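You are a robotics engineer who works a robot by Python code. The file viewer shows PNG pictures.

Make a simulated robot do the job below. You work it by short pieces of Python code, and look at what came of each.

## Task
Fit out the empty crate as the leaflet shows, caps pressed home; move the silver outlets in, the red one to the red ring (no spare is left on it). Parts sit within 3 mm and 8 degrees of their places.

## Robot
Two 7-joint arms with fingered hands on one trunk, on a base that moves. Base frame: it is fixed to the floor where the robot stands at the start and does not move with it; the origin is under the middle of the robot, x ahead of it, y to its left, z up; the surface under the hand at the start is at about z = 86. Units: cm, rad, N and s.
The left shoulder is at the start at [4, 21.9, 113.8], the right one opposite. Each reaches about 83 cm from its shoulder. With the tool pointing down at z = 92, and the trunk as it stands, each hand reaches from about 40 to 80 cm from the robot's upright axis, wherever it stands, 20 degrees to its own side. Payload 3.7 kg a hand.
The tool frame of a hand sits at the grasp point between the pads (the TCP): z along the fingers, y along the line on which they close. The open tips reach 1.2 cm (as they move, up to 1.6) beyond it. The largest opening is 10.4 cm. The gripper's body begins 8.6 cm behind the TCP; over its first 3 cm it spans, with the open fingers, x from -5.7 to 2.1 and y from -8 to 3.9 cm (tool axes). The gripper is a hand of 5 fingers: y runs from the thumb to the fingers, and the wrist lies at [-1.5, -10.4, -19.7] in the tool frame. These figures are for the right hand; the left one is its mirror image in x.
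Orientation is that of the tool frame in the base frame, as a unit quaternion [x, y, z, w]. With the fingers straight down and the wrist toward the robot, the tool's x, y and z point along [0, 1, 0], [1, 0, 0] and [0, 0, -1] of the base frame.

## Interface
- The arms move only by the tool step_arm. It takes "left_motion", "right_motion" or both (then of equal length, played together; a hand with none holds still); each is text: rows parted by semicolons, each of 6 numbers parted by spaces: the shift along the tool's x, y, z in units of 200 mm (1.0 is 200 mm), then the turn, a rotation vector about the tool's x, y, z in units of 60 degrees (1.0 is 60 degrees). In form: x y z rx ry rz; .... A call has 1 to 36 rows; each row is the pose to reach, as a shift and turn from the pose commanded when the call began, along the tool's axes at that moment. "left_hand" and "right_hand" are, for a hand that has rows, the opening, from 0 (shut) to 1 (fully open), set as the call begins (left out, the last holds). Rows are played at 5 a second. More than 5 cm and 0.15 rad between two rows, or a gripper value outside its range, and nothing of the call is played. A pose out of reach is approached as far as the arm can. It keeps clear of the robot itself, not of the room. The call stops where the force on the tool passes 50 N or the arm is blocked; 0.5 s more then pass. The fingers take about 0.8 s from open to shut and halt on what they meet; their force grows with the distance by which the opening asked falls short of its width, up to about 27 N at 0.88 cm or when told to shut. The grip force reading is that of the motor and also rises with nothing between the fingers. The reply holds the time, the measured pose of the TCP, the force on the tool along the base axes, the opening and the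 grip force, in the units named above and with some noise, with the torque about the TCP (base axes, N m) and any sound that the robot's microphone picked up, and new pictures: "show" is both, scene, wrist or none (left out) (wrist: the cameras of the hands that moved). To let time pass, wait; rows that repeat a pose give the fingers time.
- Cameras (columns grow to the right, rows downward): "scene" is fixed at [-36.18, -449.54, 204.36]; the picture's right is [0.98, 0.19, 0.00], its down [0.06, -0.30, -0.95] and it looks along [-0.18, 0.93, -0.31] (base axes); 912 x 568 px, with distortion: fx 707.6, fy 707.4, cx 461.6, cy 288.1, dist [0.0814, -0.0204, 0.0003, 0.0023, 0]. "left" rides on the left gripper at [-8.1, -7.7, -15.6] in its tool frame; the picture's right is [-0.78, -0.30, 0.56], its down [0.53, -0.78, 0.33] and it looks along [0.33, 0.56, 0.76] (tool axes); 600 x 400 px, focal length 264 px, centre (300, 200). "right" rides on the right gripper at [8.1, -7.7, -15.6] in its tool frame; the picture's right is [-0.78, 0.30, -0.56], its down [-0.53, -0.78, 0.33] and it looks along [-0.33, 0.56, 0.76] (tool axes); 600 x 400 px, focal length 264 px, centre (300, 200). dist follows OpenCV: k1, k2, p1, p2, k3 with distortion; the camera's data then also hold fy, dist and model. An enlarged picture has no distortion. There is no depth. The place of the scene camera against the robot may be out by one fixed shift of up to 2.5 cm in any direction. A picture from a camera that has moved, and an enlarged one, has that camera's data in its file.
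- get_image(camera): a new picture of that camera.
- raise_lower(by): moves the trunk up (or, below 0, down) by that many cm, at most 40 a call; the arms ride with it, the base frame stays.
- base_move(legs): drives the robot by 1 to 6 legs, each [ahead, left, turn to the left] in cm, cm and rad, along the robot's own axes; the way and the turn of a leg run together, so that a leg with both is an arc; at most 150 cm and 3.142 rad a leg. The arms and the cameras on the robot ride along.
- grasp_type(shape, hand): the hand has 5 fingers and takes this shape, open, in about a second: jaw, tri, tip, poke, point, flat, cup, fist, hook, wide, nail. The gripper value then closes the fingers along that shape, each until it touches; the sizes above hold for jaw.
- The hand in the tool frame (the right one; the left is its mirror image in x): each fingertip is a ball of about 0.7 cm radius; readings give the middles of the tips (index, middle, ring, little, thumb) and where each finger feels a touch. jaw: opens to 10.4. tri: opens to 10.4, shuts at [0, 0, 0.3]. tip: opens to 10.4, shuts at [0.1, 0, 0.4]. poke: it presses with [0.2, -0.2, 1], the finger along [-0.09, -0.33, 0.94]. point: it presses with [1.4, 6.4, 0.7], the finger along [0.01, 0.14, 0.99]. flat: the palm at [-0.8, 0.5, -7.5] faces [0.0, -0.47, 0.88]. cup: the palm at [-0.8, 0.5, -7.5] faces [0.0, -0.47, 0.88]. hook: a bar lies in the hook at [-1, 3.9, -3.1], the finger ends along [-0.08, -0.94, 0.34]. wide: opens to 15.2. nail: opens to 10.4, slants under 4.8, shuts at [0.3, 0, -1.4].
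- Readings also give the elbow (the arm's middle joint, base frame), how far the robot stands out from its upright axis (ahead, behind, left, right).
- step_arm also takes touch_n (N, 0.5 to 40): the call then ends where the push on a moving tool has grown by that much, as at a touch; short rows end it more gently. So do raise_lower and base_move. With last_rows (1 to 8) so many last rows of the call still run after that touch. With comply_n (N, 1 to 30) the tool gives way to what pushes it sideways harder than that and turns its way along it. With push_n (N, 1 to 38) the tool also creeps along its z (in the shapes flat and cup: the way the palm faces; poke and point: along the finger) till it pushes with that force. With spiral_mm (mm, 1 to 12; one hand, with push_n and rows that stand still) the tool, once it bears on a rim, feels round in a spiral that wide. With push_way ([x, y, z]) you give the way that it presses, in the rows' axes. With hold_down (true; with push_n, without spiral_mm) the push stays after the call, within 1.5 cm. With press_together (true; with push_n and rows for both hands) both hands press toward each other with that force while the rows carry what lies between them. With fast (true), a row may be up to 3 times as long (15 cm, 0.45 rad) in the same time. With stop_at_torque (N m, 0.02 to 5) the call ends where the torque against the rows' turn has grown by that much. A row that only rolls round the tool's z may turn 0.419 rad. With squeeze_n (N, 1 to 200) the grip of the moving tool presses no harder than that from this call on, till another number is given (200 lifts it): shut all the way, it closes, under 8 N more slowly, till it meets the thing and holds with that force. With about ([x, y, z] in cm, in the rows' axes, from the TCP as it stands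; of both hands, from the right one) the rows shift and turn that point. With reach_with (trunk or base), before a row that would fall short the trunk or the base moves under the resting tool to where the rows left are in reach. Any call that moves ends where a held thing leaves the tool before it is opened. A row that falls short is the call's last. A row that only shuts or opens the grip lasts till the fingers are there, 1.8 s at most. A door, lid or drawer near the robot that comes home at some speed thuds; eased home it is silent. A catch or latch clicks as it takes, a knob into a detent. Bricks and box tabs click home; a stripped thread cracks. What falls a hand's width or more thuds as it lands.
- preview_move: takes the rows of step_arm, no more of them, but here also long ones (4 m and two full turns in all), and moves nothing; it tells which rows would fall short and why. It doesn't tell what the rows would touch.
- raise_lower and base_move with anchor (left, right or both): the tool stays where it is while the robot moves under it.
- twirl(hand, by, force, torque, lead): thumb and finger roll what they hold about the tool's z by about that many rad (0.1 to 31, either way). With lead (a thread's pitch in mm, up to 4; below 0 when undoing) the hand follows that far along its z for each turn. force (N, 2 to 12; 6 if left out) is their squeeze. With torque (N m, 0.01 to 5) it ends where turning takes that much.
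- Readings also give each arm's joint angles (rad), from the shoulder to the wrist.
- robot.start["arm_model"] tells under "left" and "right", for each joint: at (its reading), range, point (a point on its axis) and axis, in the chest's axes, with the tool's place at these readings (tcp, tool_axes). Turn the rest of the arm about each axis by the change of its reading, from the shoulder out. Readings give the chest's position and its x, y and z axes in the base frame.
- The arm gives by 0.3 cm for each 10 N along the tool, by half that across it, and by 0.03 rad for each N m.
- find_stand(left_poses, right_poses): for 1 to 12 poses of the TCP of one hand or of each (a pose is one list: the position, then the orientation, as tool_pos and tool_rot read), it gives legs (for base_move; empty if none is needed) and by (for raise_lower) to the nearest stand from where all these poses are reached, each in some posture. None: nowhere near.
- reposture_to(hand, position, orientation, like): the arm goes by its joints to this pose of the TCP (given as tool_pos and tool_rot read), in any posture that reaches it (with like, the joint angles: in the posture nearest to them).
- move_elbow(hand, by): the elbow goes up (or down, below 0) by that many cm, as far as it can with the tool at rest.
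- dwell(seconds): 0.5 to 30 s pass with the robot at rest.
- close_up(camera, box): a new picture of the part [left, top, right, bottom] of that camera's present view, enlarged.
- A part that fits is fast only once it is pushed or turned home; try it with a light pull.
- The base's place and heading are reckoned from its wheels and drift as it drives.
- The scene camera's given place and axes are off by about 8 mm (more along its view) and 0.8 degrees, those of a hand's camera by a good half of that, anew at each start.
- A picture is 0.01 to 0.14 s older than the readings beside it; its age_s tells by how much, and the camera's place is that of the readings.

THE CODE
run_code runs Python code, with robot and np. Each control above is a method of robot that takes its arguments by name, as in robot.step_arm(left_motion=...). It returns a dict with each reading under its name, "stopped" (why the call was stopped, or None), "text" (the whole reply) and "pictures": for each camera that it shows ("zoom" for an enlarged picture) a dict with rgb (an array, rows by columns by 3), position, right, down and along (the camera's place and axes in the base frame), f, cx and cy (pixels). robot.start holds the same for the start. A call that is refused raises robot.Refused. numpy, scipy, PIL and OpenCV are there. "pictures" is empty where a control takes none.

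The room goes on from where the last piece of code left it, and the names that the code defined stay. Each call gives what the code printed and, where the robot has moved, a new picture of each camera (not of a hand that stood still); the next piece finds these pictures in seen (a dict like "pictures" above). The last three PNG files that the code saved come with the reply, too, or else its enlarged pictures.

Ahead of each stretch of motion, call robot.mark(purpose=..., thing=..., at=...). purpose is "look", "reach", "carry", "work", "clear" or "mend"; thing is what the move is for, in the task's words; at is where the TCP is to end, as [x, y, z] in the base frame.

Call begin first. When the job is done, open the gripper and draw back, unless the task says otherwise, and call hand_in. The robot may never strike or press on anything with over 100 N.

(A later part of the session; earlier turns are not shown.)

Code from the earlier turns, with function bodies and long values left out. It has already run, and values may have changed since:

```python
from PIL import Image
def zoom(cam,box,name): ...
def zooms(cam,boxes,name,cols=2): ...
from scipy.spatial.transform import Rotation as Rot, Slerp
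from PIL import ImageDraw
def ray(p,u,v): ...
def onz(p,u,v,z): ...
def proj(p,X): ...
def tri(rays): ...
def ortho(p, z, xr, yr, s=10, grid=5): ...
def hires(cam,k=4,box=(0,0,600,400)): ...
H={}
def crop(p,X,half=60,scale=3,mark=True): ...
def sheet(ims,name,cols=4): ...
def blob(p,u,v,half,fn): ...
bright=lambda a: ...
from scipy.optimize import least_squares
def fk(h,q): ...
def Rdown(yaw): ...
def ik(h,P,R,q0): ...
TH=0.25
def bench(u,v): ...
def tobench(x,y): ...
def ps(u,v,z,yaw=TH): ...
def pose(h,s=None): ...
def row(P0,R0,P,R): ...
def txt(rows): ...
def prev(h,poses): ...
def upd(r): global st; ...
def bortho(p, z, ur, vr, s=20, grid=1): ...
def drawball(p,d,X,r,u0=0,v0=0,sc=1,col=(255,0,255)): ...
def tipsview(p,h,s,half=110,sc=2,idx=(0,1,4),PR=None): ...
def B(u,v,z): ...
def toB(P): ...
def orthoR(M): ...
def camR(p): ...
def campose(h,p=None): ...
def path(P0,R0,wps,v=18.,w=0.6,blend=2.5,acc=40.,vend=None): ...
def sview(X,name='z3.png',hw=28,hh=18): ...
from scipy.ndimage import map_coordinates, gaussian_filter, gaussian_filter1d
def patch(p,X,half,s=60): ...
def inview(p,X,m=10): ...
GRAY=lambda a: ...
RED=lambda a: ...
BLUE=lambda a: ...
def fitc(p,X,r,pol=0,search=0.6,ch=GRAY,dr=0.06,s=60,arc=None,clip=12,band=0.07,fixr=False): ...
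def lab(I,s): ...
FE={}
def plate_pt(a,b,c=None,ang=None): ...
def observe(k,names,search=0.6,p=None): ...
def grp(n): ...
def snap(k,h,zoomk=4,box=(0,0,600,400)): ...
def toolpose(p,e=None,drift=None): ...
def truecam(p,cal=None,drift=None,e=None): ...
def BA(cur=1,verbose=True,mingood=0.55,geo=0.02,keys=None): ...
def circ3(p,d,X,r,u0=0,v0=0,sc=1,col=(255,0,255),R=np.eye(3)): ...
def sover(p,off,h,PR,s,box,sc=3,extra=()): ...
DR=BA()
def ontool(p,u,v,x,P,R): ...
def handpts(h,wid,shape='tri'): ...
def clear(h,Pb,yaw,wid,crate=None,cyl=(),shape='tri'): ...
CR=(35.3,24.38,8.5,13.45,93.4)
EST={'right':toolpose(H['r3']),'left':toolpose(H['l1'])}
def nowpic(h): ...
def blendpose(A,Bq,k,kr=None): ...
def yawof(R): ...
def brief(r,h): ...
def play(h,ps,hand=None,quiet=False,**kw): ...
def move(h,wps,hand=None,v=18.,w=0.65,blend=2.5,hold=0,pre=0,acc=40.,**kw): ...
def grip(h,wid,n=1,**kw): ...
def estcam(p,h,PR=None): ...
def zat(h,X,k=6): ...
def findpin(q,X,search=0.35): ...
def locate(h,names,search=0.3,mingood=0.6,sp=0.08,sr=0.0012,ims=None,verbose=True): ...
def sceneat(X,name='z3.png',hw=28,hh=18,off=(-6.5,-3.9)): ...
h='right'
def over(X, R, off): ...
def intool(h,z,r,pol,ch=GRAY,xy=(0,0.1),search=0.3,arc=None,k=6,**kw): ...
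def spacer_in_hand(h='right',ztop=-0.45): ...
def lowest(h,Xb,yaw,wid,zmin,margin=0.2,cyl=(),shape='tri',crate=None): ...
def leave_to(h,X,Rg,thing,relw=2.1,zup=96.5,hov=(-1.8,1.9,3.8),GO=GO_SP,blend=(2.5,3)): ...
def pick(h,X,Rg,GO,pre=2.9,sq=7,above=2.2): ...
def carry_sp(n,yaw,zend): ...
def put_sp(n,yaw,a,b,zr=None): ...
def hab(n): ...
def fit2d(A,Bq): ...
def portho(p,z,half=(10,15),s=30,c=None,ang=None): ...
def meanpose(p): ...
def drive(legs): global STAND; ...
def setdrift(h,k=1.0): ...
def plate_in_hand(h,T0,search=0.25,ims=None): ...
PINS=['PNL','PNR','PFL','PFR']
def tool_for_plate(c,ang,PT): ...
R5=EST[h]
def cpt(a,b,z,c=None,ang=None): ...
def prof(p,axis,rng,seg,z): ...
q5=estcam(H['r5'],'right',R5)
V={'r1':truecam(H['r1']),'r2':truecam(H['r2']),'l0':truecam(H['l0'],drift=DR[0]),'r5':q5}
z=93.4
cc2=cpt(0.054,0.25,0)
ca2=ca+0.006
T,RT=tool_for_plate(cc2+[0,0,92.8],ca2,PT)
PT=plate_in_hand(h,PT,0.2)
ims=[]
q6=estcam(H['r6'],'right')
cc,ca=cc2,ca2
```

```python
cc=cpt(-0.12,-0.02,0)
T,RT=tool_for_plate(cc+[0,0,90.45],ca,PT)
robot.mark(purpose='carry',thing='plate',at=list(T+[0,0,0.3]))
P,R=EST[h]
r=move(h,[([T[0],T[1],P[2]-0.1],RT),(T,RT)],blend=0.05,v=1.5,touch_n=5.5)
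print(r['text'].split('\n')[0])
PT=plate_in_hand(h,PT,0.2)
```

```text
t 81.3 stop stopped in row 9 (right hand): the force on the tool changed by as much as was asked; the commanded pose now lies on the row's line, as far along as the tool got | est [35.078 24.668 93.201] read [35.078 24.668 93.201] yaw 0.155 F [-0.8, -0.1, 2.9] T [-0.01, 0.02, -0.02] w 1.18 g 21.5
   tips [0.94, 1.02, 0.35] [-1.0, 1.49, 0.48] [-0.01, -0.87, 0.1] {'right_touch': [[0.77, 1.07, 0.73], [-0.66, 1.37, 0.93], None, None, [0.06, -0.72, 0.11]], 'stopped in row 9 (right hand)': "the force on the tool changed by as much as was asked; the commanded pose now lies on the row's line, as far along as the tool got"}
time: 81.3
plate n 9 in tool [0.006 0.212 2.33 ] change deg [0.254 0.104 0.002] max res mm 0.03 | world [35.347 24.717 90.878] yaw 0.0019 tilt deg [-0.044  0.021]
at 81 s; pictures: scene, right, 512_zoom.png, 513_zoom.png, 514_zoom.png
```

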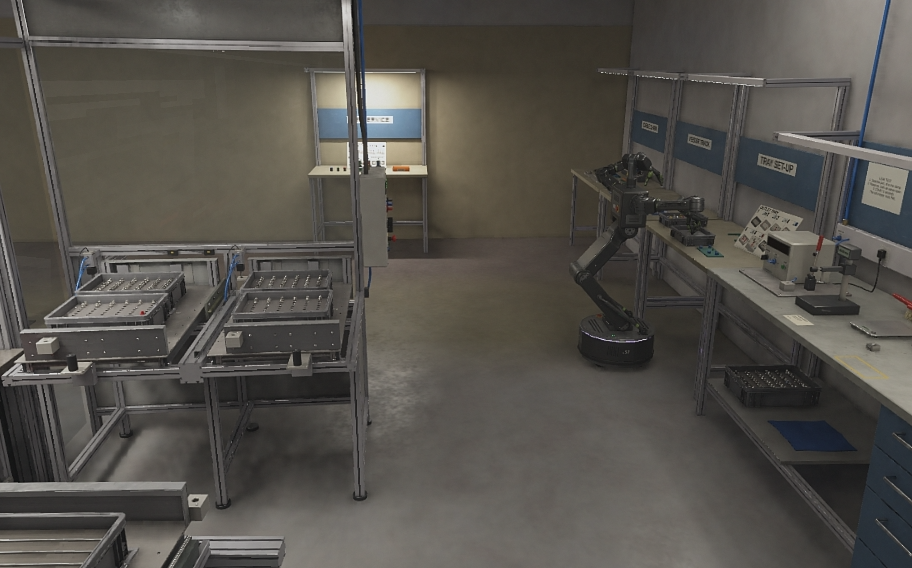

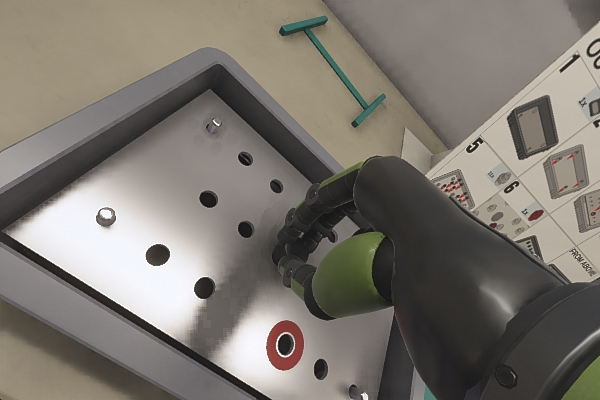

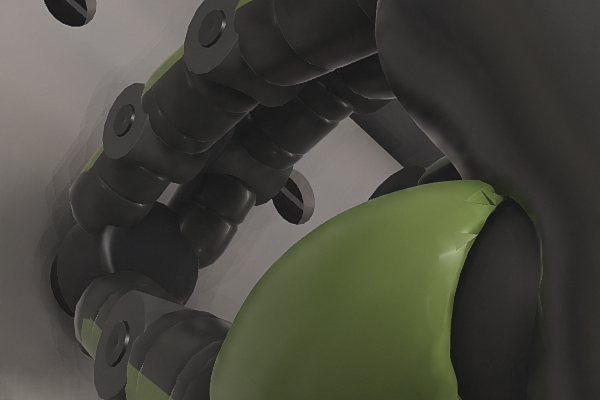

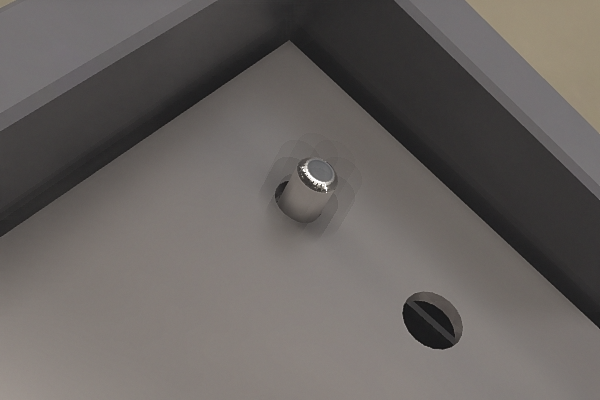

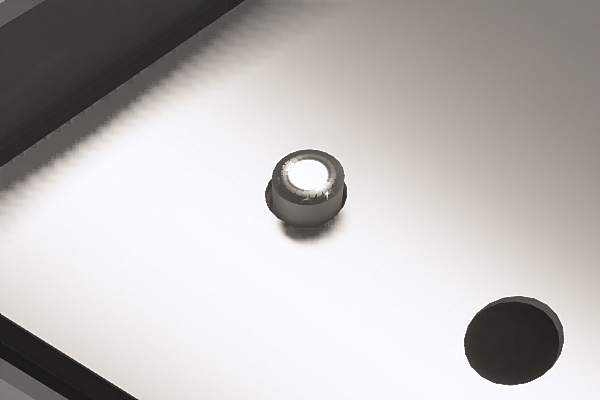

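```python
P0,R0=EST[h]
robot.mark(purpose='clear',thing='plate',at=[P0[0],P0[1],97])
grip(h,3.0,quiet=True)
robot.mark(purpose='reach',thing='cap',at=list(FE['C2'][0]+[0,0,-0.3]))
r=move(h,[([P0[0],P0[1],97.5],R0),(B(33.5,14.5,98),Rdown(TH+0.1))],blend=2.5)
r=upd(robot.grasp_type(shape='tip',hand='right')); print(r['right_fingertips'],r['right_grip_width'])
snap('r7','right',4); 
p=sceneat(EST[h][0]+[0,0,2])
q7=estcam(H['r7'],'right'); portho(q7,90.75,(12,24),30,cc,ca).save('z1.png')
```

```text
t 85.2 stop None | est [33.479 14.456 97.862] read [33.459 14.412 97.724] yaw 0.103 F [-0.2, -0.4, 0.2] T [0.03, 0.0, 0.05] w 3.12 g 0.1
   tips [0.92, 2.18, 0.44] [-0.76, 2.15, 0.43] [-0.06, -2.34, 0.32] {}
[[0.04, 5.4, 0.37], [-0.94, -0.48, -4.43], [-2.52, -0.72, -5.59], [-3.58, -0.83, -6.15], [-0.07, -5.86, 0.18]] 9.35
at 86 s; pictures: scene, right, z3.png, z1.png
```

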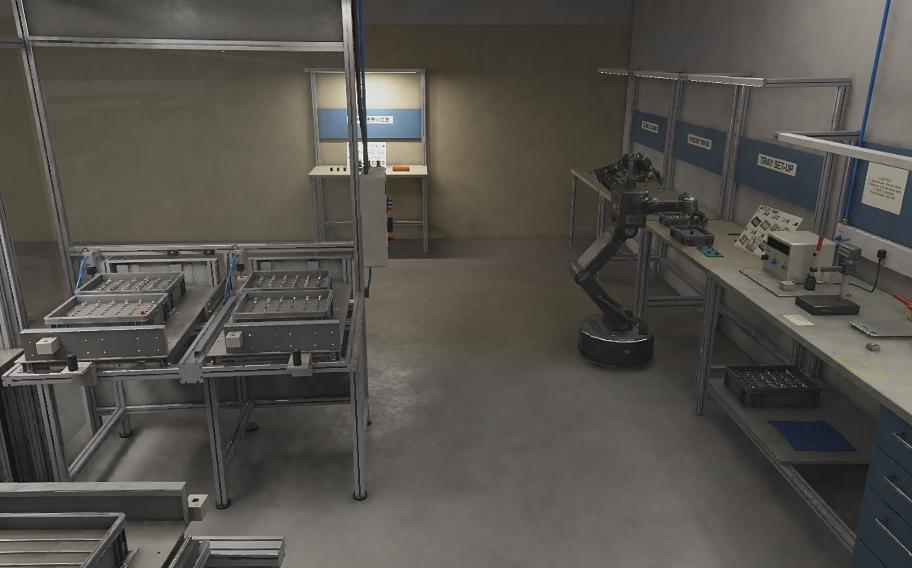

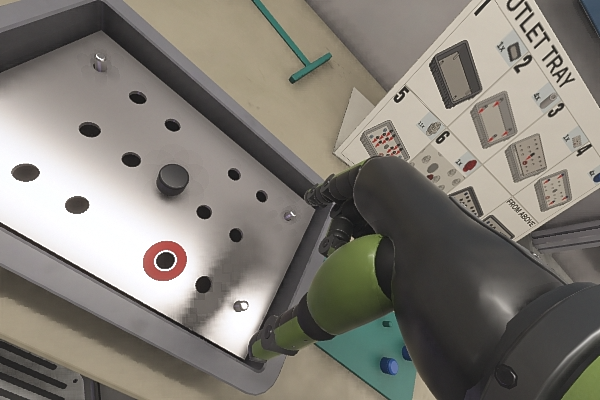

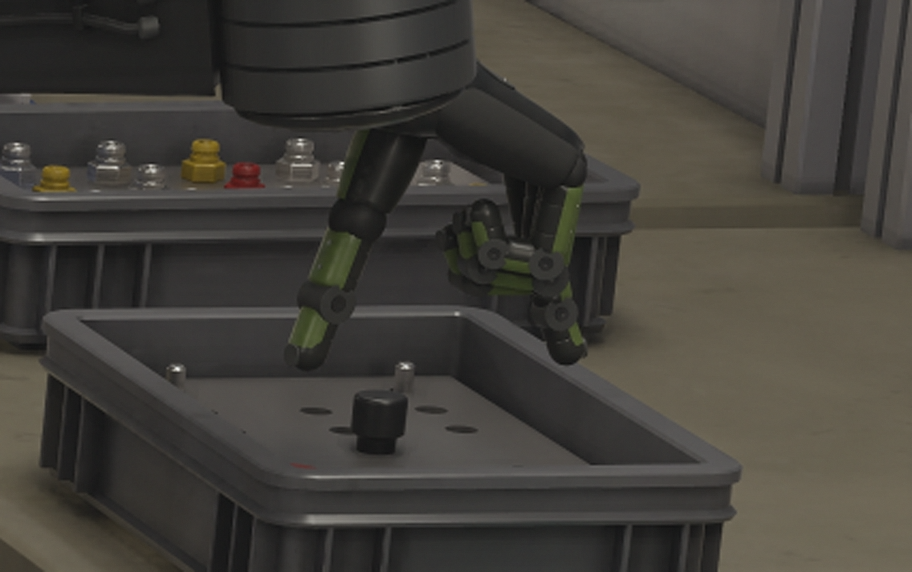

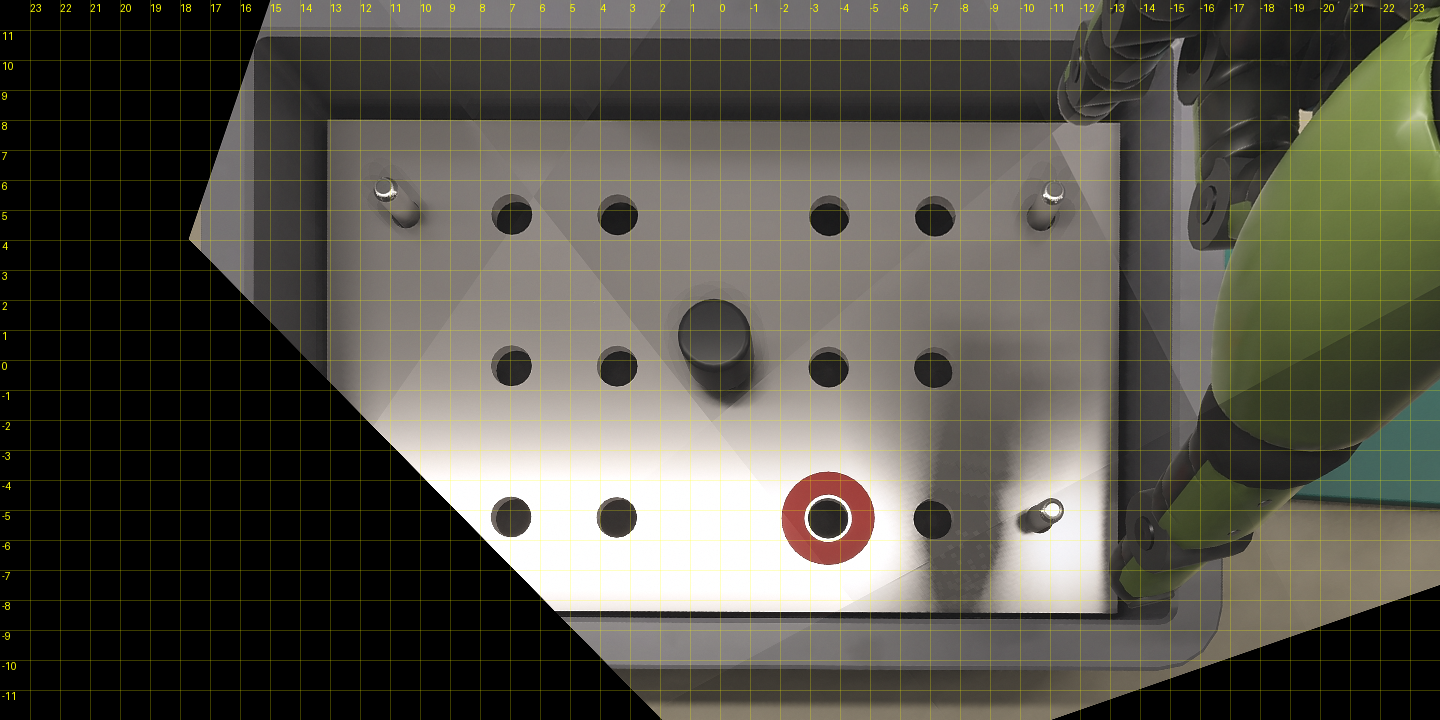

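```python
q7=estcam(H['r7'],'right'); ims=[]; ob=[]
HOLES=[(a_,b_) for a_ in(-5,0,5) for b_ in(7,3.5,-3.5,-7)]
for a_,b_ in HOLES:
    X=cpt(a_,b_,90.78); ring=(a_,b_)==(-5,-3.5)
    f=fitc(q7,X,1.55 if ring else 0.675,1 if ring else 0,0.35,RED if ring else GRAY,dr=0,clip=12 if ring else 3); ims.append(lab(f['im'],str((a_,b_))))
    if f['good']>0.7 and (ring or abs(f['r']-0.677)<0.012): ob.append(('h',a_,b_,f['uv']))
for a_,b_ in[(5,10.5),(5,-10.5),(-5,-10.5)]:
    f=findpin(q7,cpt(a_-0.2,b_-0.05,91.98),0.25); ims.append(lab(f['im'],'pin'))
    if abs(f['r']-0.21)<0.025: ob.append(('p',a_,b_,f['uv']))
f=fitc(q7,FE['C3'][0],0.675,1,0.4,dr=0); ims.append(f['im']); ob.append(('c',0,0,f['uv']))
sheet(ims,'z1.png',8)
P0,R0=EST[h]
def res(x):
    PR=(P0+x[:3],Rot.from_rotvec(x[3:6]).as_matrix()@R0); q=estcam(H['r7'],h,PR); o=[x[:6]/[.15,.15,.1,.0012,.0012,.002],[(x[11]-91.98)/0.05],x[12:14]/0.05]
    for k,a_,b_,uv in ob:
        X=FE['C3'][0] if k=='c' else cpt(a_,b_,x[9],x[6:8],x[8]) if k=='h' else cpt(a_+x[12],b_+x[13],x[11],x[6:8],x[8])
        o.append((proj(q,X)-uv)/q['f']*((X-q['position'])@q['along'])/0.01)
    return np.concatenate(o+[[x[10]]])
s=least_squares(res,np.r_[np.zeros(6),cc[:2],ca,90.78,0,91.98,0,0],x_scale='jac',loss='soft_l1',f_scale=2); x=s.x
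print(len(ob),'hand corr',toB(x[:3]),x[3:6]*1000,'plate',tobench(*x[6:8]),x[8]-TH,'z',x[9],'pin z',x[11],'pins off',x[12:14],'max res',np.abs(s.fun[9:]).max()*0.1)
```

```text
14 hand corr [-0.144 -0.052 -0.063] [-0.547  1.065 -0.56 ] plate [34.806 24.435] -0.002695509067806967 z 90.85346777550124 pin z 91.9970881325493 pins off [ 0.062 -0.016] max res 0.06109834959577807
at 86 s; pictures: z1.png
```

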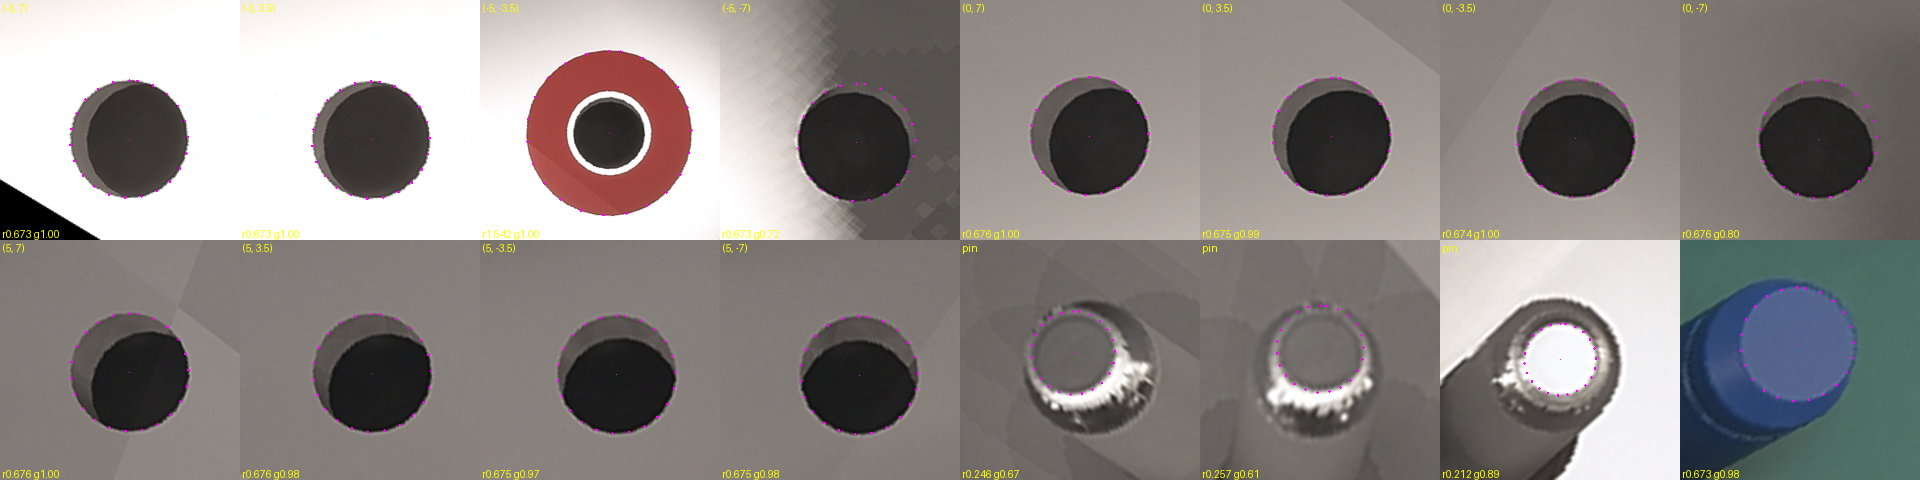

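```python
EST[h]=(P0+x[:3],Rot.from_rotvec(x[3:6]).as_matrix()@R0); R7=EST[h]
cc=np.r_[x[6:8],0]; ca=x[8]; ZP=x[9]; PINOFF=x[12:14].copy()
def remap():
    global CR
    for a_,b_ in HOLES: FE['N%g_%g'%(a_,b_)]=[cpt(a_,b_,ZP),0.675,0,GRAY]
    FE['RING']=[cpt(-5,-3.5,ZP),1.545,1,RED]
    for n,(a_,b_) in zip(PINS,[(-5,10.5),(-5,-10.5),(5,10.5),(5,-10.5)]): FE[n][0]=cpt(a_+PINOFF[0],b_+PINOFF[1],91.99)
    b=toB(cpt(PINOFF[0],PINOFF[1],0)); CR=(b[0],b[1],8.5,13.5,93.4)
remap(); setdrift(h,0.5)
# stubs on the mat
q=truecam(H['r0'],drift=DR[0]); ims=[]; STUB=[]
for xy in[(36.85,12.6),(37.7,7.7),(38.6,2.85),(39.55,-2.05)]:
    f=fitc(q,[xy[0]+0.25,xy[1]-0.1,87.9],0.23,1,0.45,dr=0.03,clip=4); ims.append(f['im']); STUB.append(toB(f['X'])); print(STUB[-1],f['r'])
sheet(ims,'z1.png')
X=FE['C2'][0]; Rg=Rdown(TH+0.1)
r=move(h,[(over(X,Rg,[-1.9,1.8,7.5]),Rg),(over(X,Rg,[-1.9,1.8,4.2]),Rg)],hand=2.9/10.4,blend=3)
locate(h,['C2','C1','C3','C4','RING','N0_-7','N5_-7','N5_-3.5'])
SZ8=sceneat(EST[h][0]+[0,0,1],hw=22,hh=14)
```

```text
drift {'t': array([0.072, 0.015, 0.   ]), 'a': np.float64(0.0023729117195125694)}
[39.089  2.718 87.9  ] 0.2333344861372129
[38.769 -2.29  87.9  ] 0.22359780622049016
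[38.439 -7.303 87.9  ] 0.22966133832966748
[ 38.118 -12.3    87.9  ] 0.2325090795889653
t 89.0 stop None | est [31.722  4.906 92.324] read [31.722  4.906 92.324] yaw 0.103 F [-0.6, 0.4, 1.9] T [-0.02, 0.01, -0.04] w 3.09 g 0.0
   tips [0.14, 2.05, 0.41] [-0.92, -0.42, -4.73] [0.0, -2.21, 0.28] {}
locate ['C2', 'C1', 'C3', 'RING', 'N0_-7', 'N5_-7', 'N5_-3.5'] corr [-0.097 -0.126  0.138] [ 0.815  0.855 -0.079] res mm [ 0.31  0.02  0.39  0.57 -0.24 -0.11  0.07 -0.17 -0.11 -0.12 -0.17 -0.01 -0.08  0.08] -> [31.625  4.78  92.461]
at 89 s; pictures: scene, right, z1.png, z3.png
```

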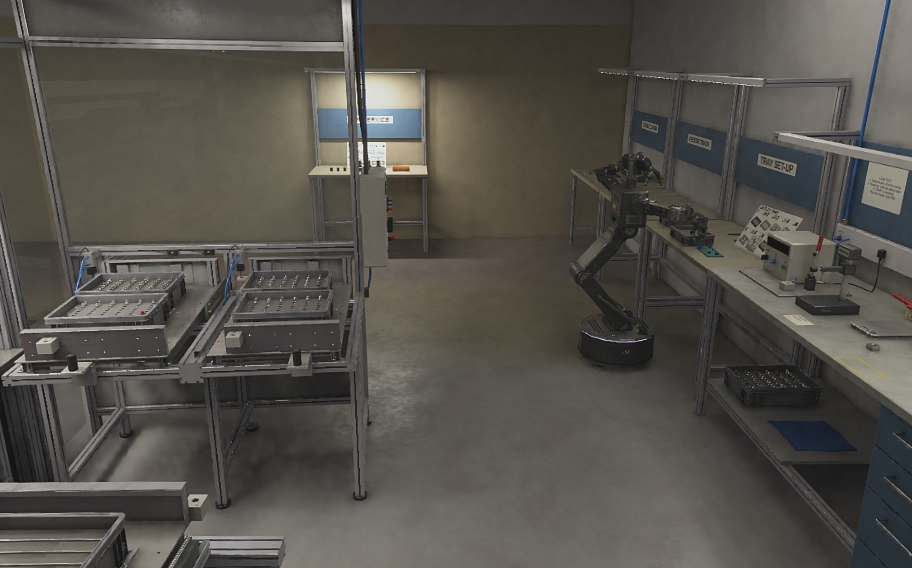

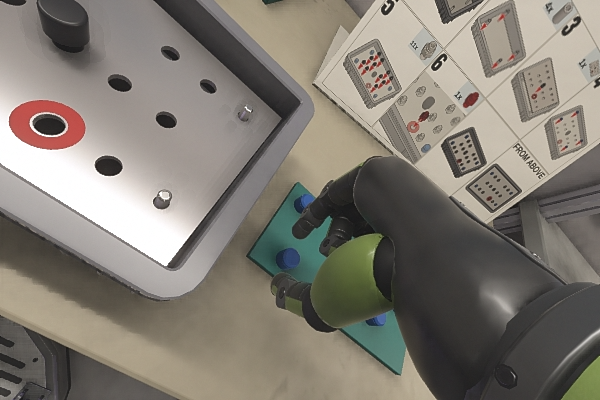

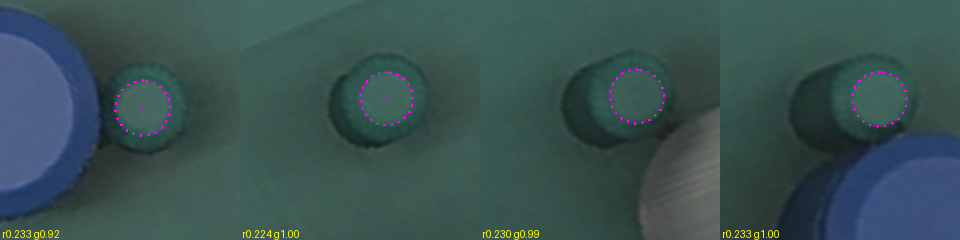

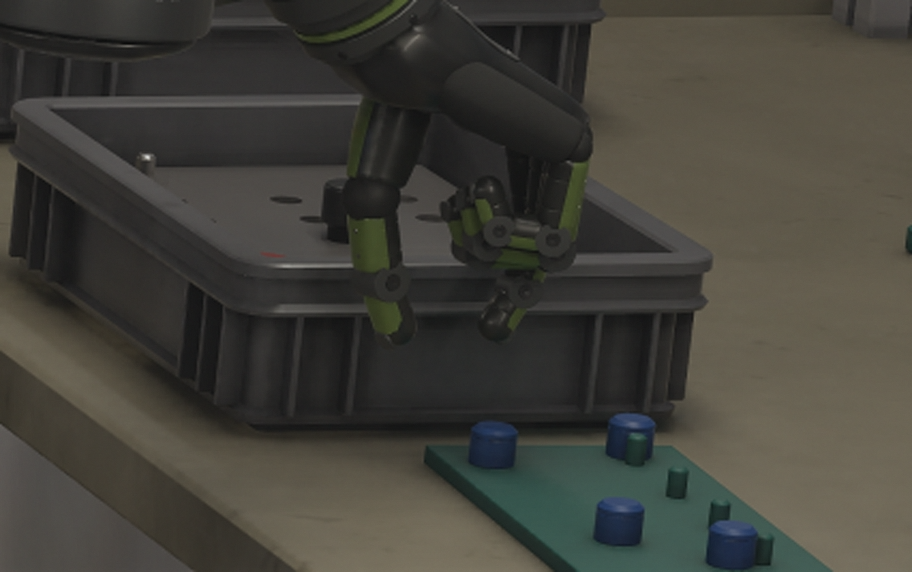

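```python
print(r['text'])
ims=[]; locate(h,['C2','C1','C3'],ims=ims,sp=0.1); sheet(ims,'z1.png')
ims=[]; E1=EST[h]; locate(h,['RING','N0_-7','N5_-7','N5_-3.5','N-5_-7','N0_-3.5'],ims=ims,sp=0.1); sheet(ims,'z2.png',6); E2=EST[h]; EST[h]=E1
pS=dict(SZ8); off=np.array([493.5,427.5])-proj(SZ8,FE['C2'][0]); pS['cx']+=off[0]; pS['cy']+=off[1]; print(proj(pS,FE['C3'][0]),proj(pS,FE['C1'][0]))
P,R=EST[h]
for n,(u,v,x_) in dict(idxtip=(497,323,0.14),idxDIP=(524,292,-0.6),thIP=(393,283,-0.8),thtip=(396,325,0)).items(): print(n,ontool(pS,u,v,x_,P,R))
```

```text
time: 89.0
left_tool_pos: [4.53, 82.09, 114.63]
left_tool_rot: [0.613, 0.79, -0.001, 0.001]
left_contact_force: [0.6, -0.1, 0.6]
left_ft_torque: [-0.01, 0.0, -0.01]
left_grip_width: 10.39
left_grasp_force: 0.1
left_shape: jaw
left_fingertips: [[-0.63, 5.77, 0.27], [1.11, 5.89, 0.44], [2.79, 5.99, -0.07], [4.25, 5.73, -1.96], [0.04, -5.83, 0.13]]
left_joint angles: [0.935, 1.943, -0.435, 1.855, 1.885, -1.36, 0.117]
left_elbow: [-31.73, 76.15, 121.57]
right_tool_pos: [29.5, 12.48, 92.4]
right_tool_rot: [0.573, 0.82, 0.001, -0.001]
right_contact_force: [-0.6, 0.4, 1.9]
right_ft_torque: [-0.02, 0.01, -0.04]
right_grip_width: 3.09
right_grasp_force: 0.0
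right_shape: tip
right_fingertips: [[0.14, 2.05, 0.41], [-0.92, -0.42, -4.73], [-2.49, -0.65, -5.5], [-3.58, -0.83, -6.15], [0.0, -2.21, 0.28]]
right_joint angles: [1.677, 1.314, -1.756, 2.379, -2.18, 1.152, -2.032]
right_elbow: [10.89, -20.76, 114.31]
right joints allow a turn about the tool's z of: [5.411, -0.524]
trunk travel left (down, up): [-37.5, 9.7]
robot x, y, heading: [-15.61, 26.5, 0.248]
stands out: [44.7, 36.1, 58.2, 58.6]
chest position: [-15.41, 26.61, 113.7]
chest axes: [[0.9686, 0.2485, -0.0001], [-0.2485, 0.9686, -0.0007], [0.0, 0.0007, 1.0]]
locate ['C2', 'C1', 'C3'] corr [ 0.066 -0.09  -0.11 ] [ 0.298  0.012 -0.986] res mm [-0.03 -0.11  0.07  0.1  -0.03  0.02] -> [31.691  4.69  92.351]
locate ['RING', 'N0_-7', 'N5_-7', 'N5_-3.5', 'N-5_-7', 'N0_-3.5'] corr [-0.042  0.126  0.049] [-0.005  0.097 -0.01 ] res mm [-0.02  0.    0.02 -0.01  0.02 -0.01 -0.01  0.03 -0.01 -0.02 -0.02  0.  ] -> [31.649  4.816 92.4  ]
[620.707 504.078] [631.652 419.381]
idxtip [0.14  2.198 0.284]
idxDIP [-0.6    2.809 -1.163]
thIP [-0.8   -2.959 -1.815]
thtip [ 0.    -2.211  0.152]
at 89 s; pictures: z1.png, z2.png
```

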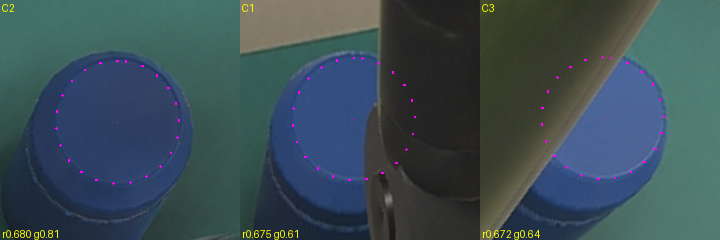

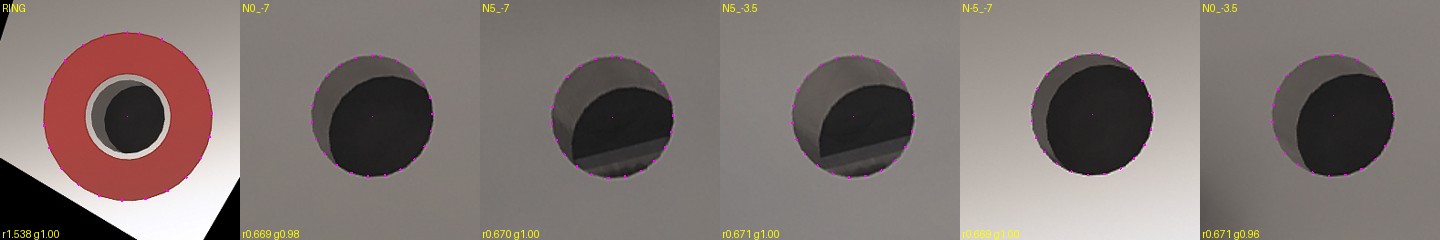

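```python
_handpts=handpts
def handpts(h,wid,shape='tri'):
    if shape!='tip': return _handpts(h,wid,shape)
    k=(wid-3.05)/2
    ch=[[(0,-2.22-k,0.3,.7),(0,-3.0-.85*k,-1.75,.85),(0,-3.78-.45*k,-5.07,1.0),(0,-3.6,-9,1.5)],
        [(0.14,2.15+k,0.41,.7),(0.2,2.9+.9*k,-1.1,.77),(0.6,3.85+.6*k,-3.7,.82),(1.2,3.3,-8,1.)],
        [(-0.92,-0.42,-4.73,.7),(-0.9,0.3,-3.1,.77),(-0.9,3.1,-3.0,.82),(-0.9,3.6,-8,1.)],
        [(-2.52,-0.77,-5.47,.7),(-2.5,-0.33,-3.78,.75),(-2.6,2.37,-3.4,.82),(-2.7,3,-8,1.)],
        [(-3.56,-0.79,-6.1,.7),(-3.7,-0.47,-4.6,.72),(-4.2,1.36,-4.34,.78),(-4.4,2.2,-8,1.)]]
    out=[]
    for c in ch:
        c=np.array(c,float)
        for i in range(3): out+=[c[i]+(c[i+1]-c[i])*t for t in np.linspace(0,1,6,endpoint=False)]
    out=np.array(out)
    if h=='left': out[:,0]*=-1
    return out
for n in PINS:
    b=toB(FE[n][0]); print(n,[(y,round(clear(h,[b[0],b[1],92.05],y,2.2,CR,shape='tip'),2)) for y in(-.9,-.7,-.5,-.3,0,.3,.5,.7)])
for n in('C1','C4'):
    b=toB(FE[n][0]); print(n,[(y,round(clear(h,[b[0],b[1],87.93],y,2.7,None,[(s_[0],s_[1],0.37,87.95) for s_ in STUB],'tip'),2)) for y in(-1.2,-1.,-.8,-.5,-.3,0,.3,.5,.7)])
GO_C=[0.05,-0.03,-0.37]
G=over(X,Rg,GO_C)
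r=move(h,[(G+[0,0,2.2],Rg),(G,Rg)],blend=1.0,v=12)
ims=[]; locate(h,['C2','C1','C3','C4'],ims=ims,sp=0.15,search=0.5); sheet(ims,'z1.png')
print(EST[h][1].T@(X-EST[h][0]))
p=sceneat(EST[h][0]+[0,0,1],hw=22,hh=14)
```

```text
PNL [(-0.9, np.float64(0.15)), (-0.7, np.float64(0.5)), (-0.5, np.float64(0.43)), (-0.3, np.float64(0.23)), (0, np.float64(0.13)), (0.3, np.float64(0.23)), (0.5, np.float64(0.43)), (0.7, np.float64(0.28))]
PNR [(-0.9, np.float64(0.3)), (-0.7, np.float64(0.66)), (-0.5, np.float64(0.37)), (-0.3, np.float64(0.18)), (0, np.float64(0.07)), (0.3, np.float64(0.18)), (0.5, np.float64(0.37)), (0.7, np.float64(0.52))]
PFL [(-0.9, np.float64(0.18)), (-0.7, np.float64(0.44)), (-0.5, np.float64(0.21)), (-0.3, np.float64(0.06)), (0, np.float64(0.02)), (0.3, np.float64(0.21)), (0.5, np.float64(0.47)), (0.7, np.float64(0.31))]
PFR [(-0.9, np.float64(0.28)), (-0.7, np.float64(0.49)), (-0.5, np.float64(0.26)), (-0.3, np.float64(0.11)), (0, np.float64(0.07)), (0.3, np.float64(0.27)), (0.5, np.float64(0.52)), (0.7, np.float64(0.5))]
C1 [(-1.2, np.float64(0.17)), (-1.0, np.float64(0.42)), (-0.8, np.float64(0.67)), (-0.5, np.float64(1.04)), (-0.3, np.float64(1.26)), (0, np.float64(1.1)), (0.3, np.float64(0.73)), (0.5, np.float64(0.48)), (0.7, np.float64(0.23))]
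C4 [(-1.2, np.float64(0.81)), (-1.0, np.float64(0.56)), (-0.8, np.float64(0.31)), (-0.5, np.float64(-0.04)), (-0.3, np.float64(-0.23)), (0, np.float64(-0.34)), (0.3, np.float64(-0.17)), (0.5, np.float64(0.04)), (0.7, np.float64(0.28))]
t 90.5 stop None | est [33.355  2.996 87.931] read [33.33   3.147 87.91 ] yaw 0.105 F [-0.2, 0.4, 3.5] T [0.03, -0.07, 0.04] w 3.03 g 0.0
   tips [0.14, 2.05, 0.41] [-0.92, -0.42, -4.73] [0.0, -2.21, 0.28] {'right_touch': [[0.39, 2.24, 1.22], None, None, None, None]}
locate ['C1'] corr [-0.089 -0.038 -0.066] [-0.009  0.021 -0.009] res mm [-0.    0.01] -> [33.266  2.958 87.865]
[ 0.053  0.064 -0.439]
at 91 s; pictures: scene, right, z1.png, z3.png
```

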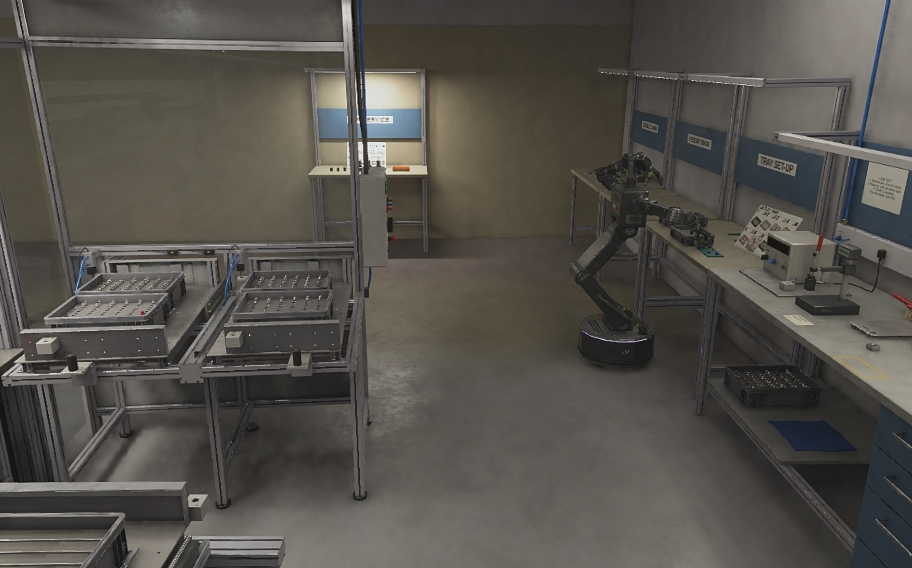

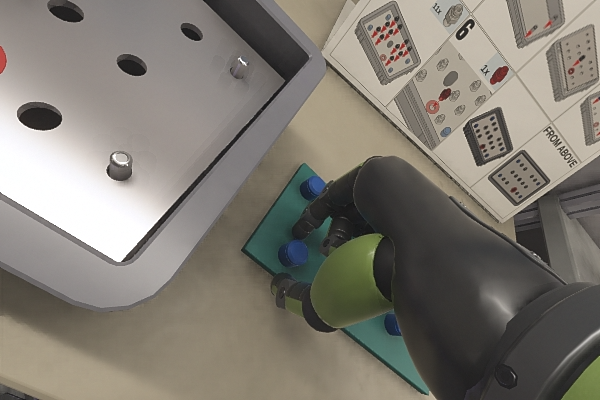

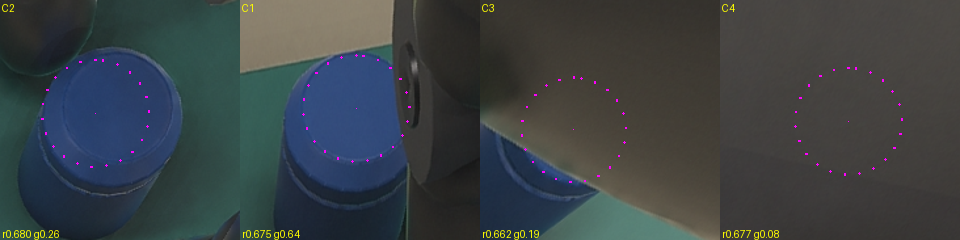

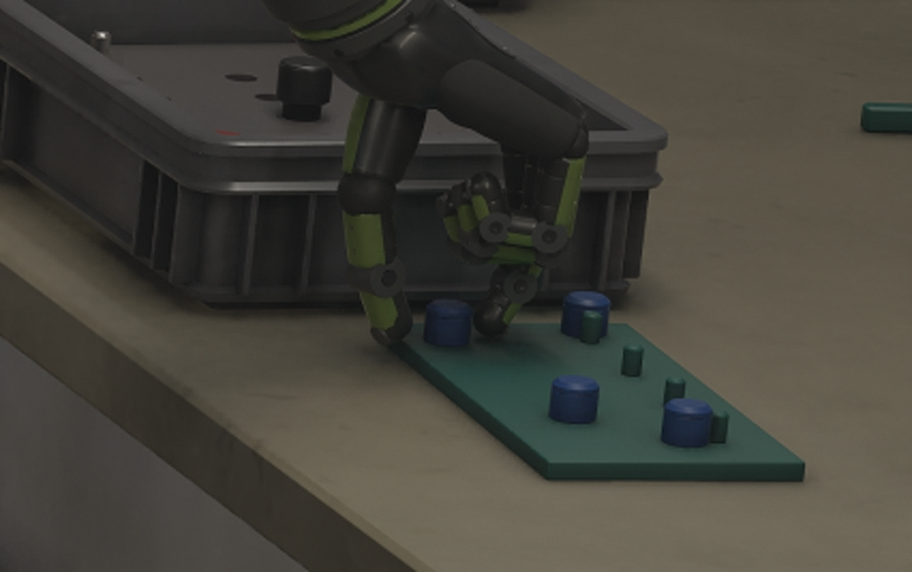

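```python
GO_C=[0.05,-0.03,-0.26]
f=fitc(zat(h,X),X,0.68,0,0.15,dr=0,clip=1.0); print(toB(f['X']-X),f['good'],f['r'])
r=play(h,[(over(X,Rg,GO_C),Rg)])
r=grip(h,0,squeeze_n=7.5)
def cap_in_hand(h='right',zt=-0.26,xy=(0.05,-0.03)):
    a=intool(h,zt,0.68,0,xy=xy,search=0.25,clip=1.0)
    b=intool(h,zt+1.6,0.89,1,BLUE,xy=a['t'][:2],search=0.3,arc=(np.radians(70),np.radians(165)),fixr=True,clip=4)
    print('cap top',a['t'],'r %.3f g %.2f'%(a['r'],a['good']),'bottom',b['t'],'g %.2f'%b['good']); return a,b
a,b=cap_in_hand(); sheet([f['im'],a['im'],b['im']],'z1.png')
q=zat('right',EST['right'][0],5); Image.fromarray(q['rgb']).save('z2.png')
p=sceneat(EST[h][0]+[0,0,1],hw=22,hh=14)
```

```text
[ 0.033 -0.037  0.   ] 0.5444444444444444 0.6865042584333737
t 91.1 stop None | est [33.365  2.996 88.037] read [33.393  3.145 87.997] yaw 0.095 F [0.5, -0.3, 0.9] T [0.0, 0.02, -0.02] w 2.91 g 0.1
   tips [0.01, 2.24, 0.4] [-0.92, -0.42, -4.73] [0.0, -2.21, 0.28] {}
t 92.2 stop None | est [33.369  3.019 88.036] read [33.393  3.15  88.028] yaw 0.095 F [-0.4, -0.1, -0.5] T [-0.01, 0.0, 0.0] w 1.5 g 7.7
   tips [0.04, 1.09, 0.44] [-0.92, -0.42, -4.9] [0.02, -1.67, 0.26] {'left_mean force': [0.13, 0.14, 0.28], 'right_mean force': [0.16, 0.04, 0.24], 'right_touch': [[0.14, 0.71, 0.49], None, None, None, [-0.05, -1.02, 0.31]]}
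cap top [-0.004 -0.26  -0.26 ] r 0.698 g 0.63 bottom [-0.004 -0.219  1.34 ] g 0.93
at 92 s; pictures: scene, right, z1.png, z2.png, z3.png
```

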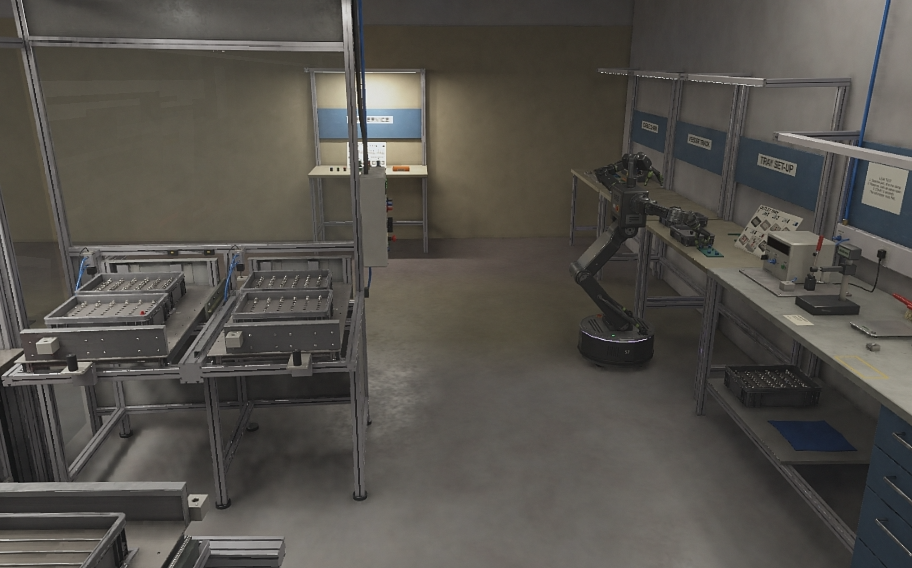

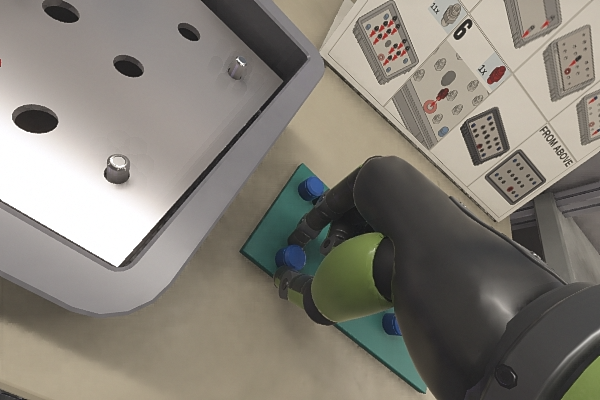

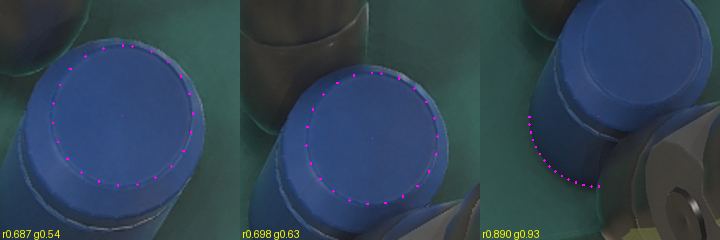

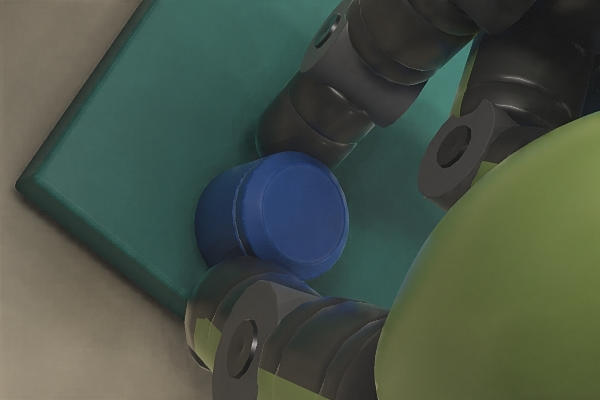

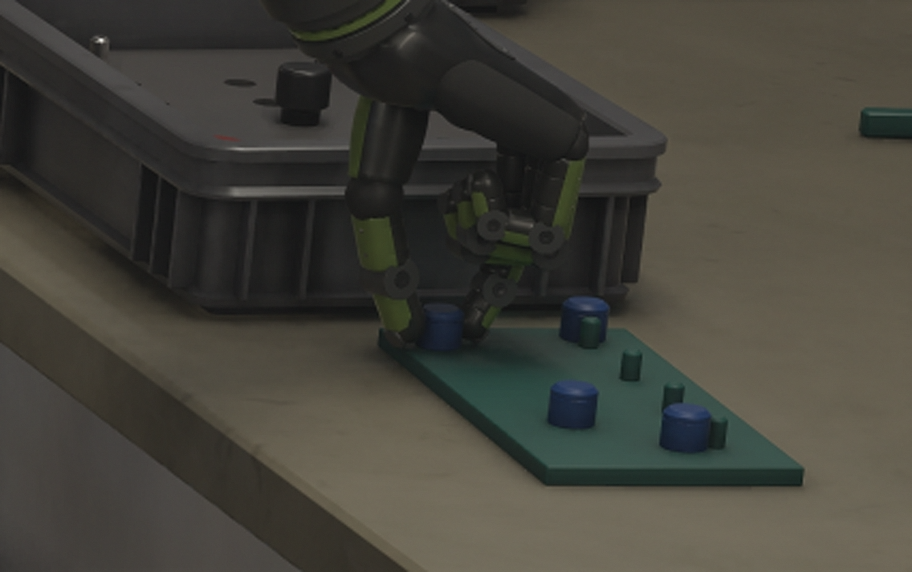

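```python
NN=['N%g_%g'%ab for ab in HOLES if ab!=(-5,-3.5)]+['RING']
def carry_cap(n,yaw,a,b):
    Xp=FE[n][0]; Rp=Rdown(TH+yaw); P0,R0=EST[h]
    tgt=over(Xp+[0,0,2.5],Rp,b['t'])
    robot.mark(purpose='carry',thing='cap',at=[Xp[0],Xp[1],92.2])
    r=move(h,[([P0[0],P0[1],96.9],R0),(tgt,Rp)],blend=3.0)
    ims=[]; locate(h,NN,ims=ims,mingood=0.75,search=0.35,sp=0.12)
    f=findpin(zat(h,Xp),Xp,0.2); print('pin seen off',toB(f['X']-Xp),'r %.3f g %.2f'%(f['r'],f['good']))
    a,b=cap_in_hand(h,a['t'][2],a['t'][:2]); sheet(ims+[f['im'],a['im'],b['im']],'z1.png',8)
    q=zat('right',EST['right'][0]+[0,0,-2],4); Image.fromarray(q['rgb']).save('z2.png')
    return a,b,f
a,b,f=carry_cap('PNR',0.5,a,b)
```

```text
t 94.6 stop None | est [30.039 13.97  95.799] read [30.049 13.901 95.767] yaw 0.500 F [0.0, 0.1, -0.5] T [-0.02, -0.01, 0.01] w 1.36 g 7.6
   tips [0.09, 1.21, 0.38] [-0.79, -0.16, -5.91] [0.12, -1.56, 0.22] {'right_touch': [[0.14, 0.75, 0.33], None, None, None, [0.13, -1.0, 0.29]]}
locate ['N-5_7', 'N-5_3.5', 'N-5_-7', 'N0_7', 'N0_3.5', 'N0_-3.5', 'N0_-7', 'N5_7', 'N5_3.5', 'N5_-3.5', 'N5_-7', 'RING'] corr [-0.031  0.028  0.028] [-0.071  0.694 -1.376] res mm [-0.   -0.05 -0.01 -0.05  0.   -0.   -0.   -0.01  0.   -0.    0.01  0.    0.01  0.01  0.01  0.05 -0.    0.04 -0.    0.02  0.01  0.03 -0.03 -0.04] -> [30.008 13.999 95.827]
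pin seen off [ 0.032 -0.004  0.   ] r 0.205 g 0.51
cap top [ 0.039 -0.157 -0.26 ] r 0.708 g 0.62 bottom [ 0.041 -0.181  1.34 ] g 0.93
at 95 s; pictures: scene, right, z1.png, z2.png
```

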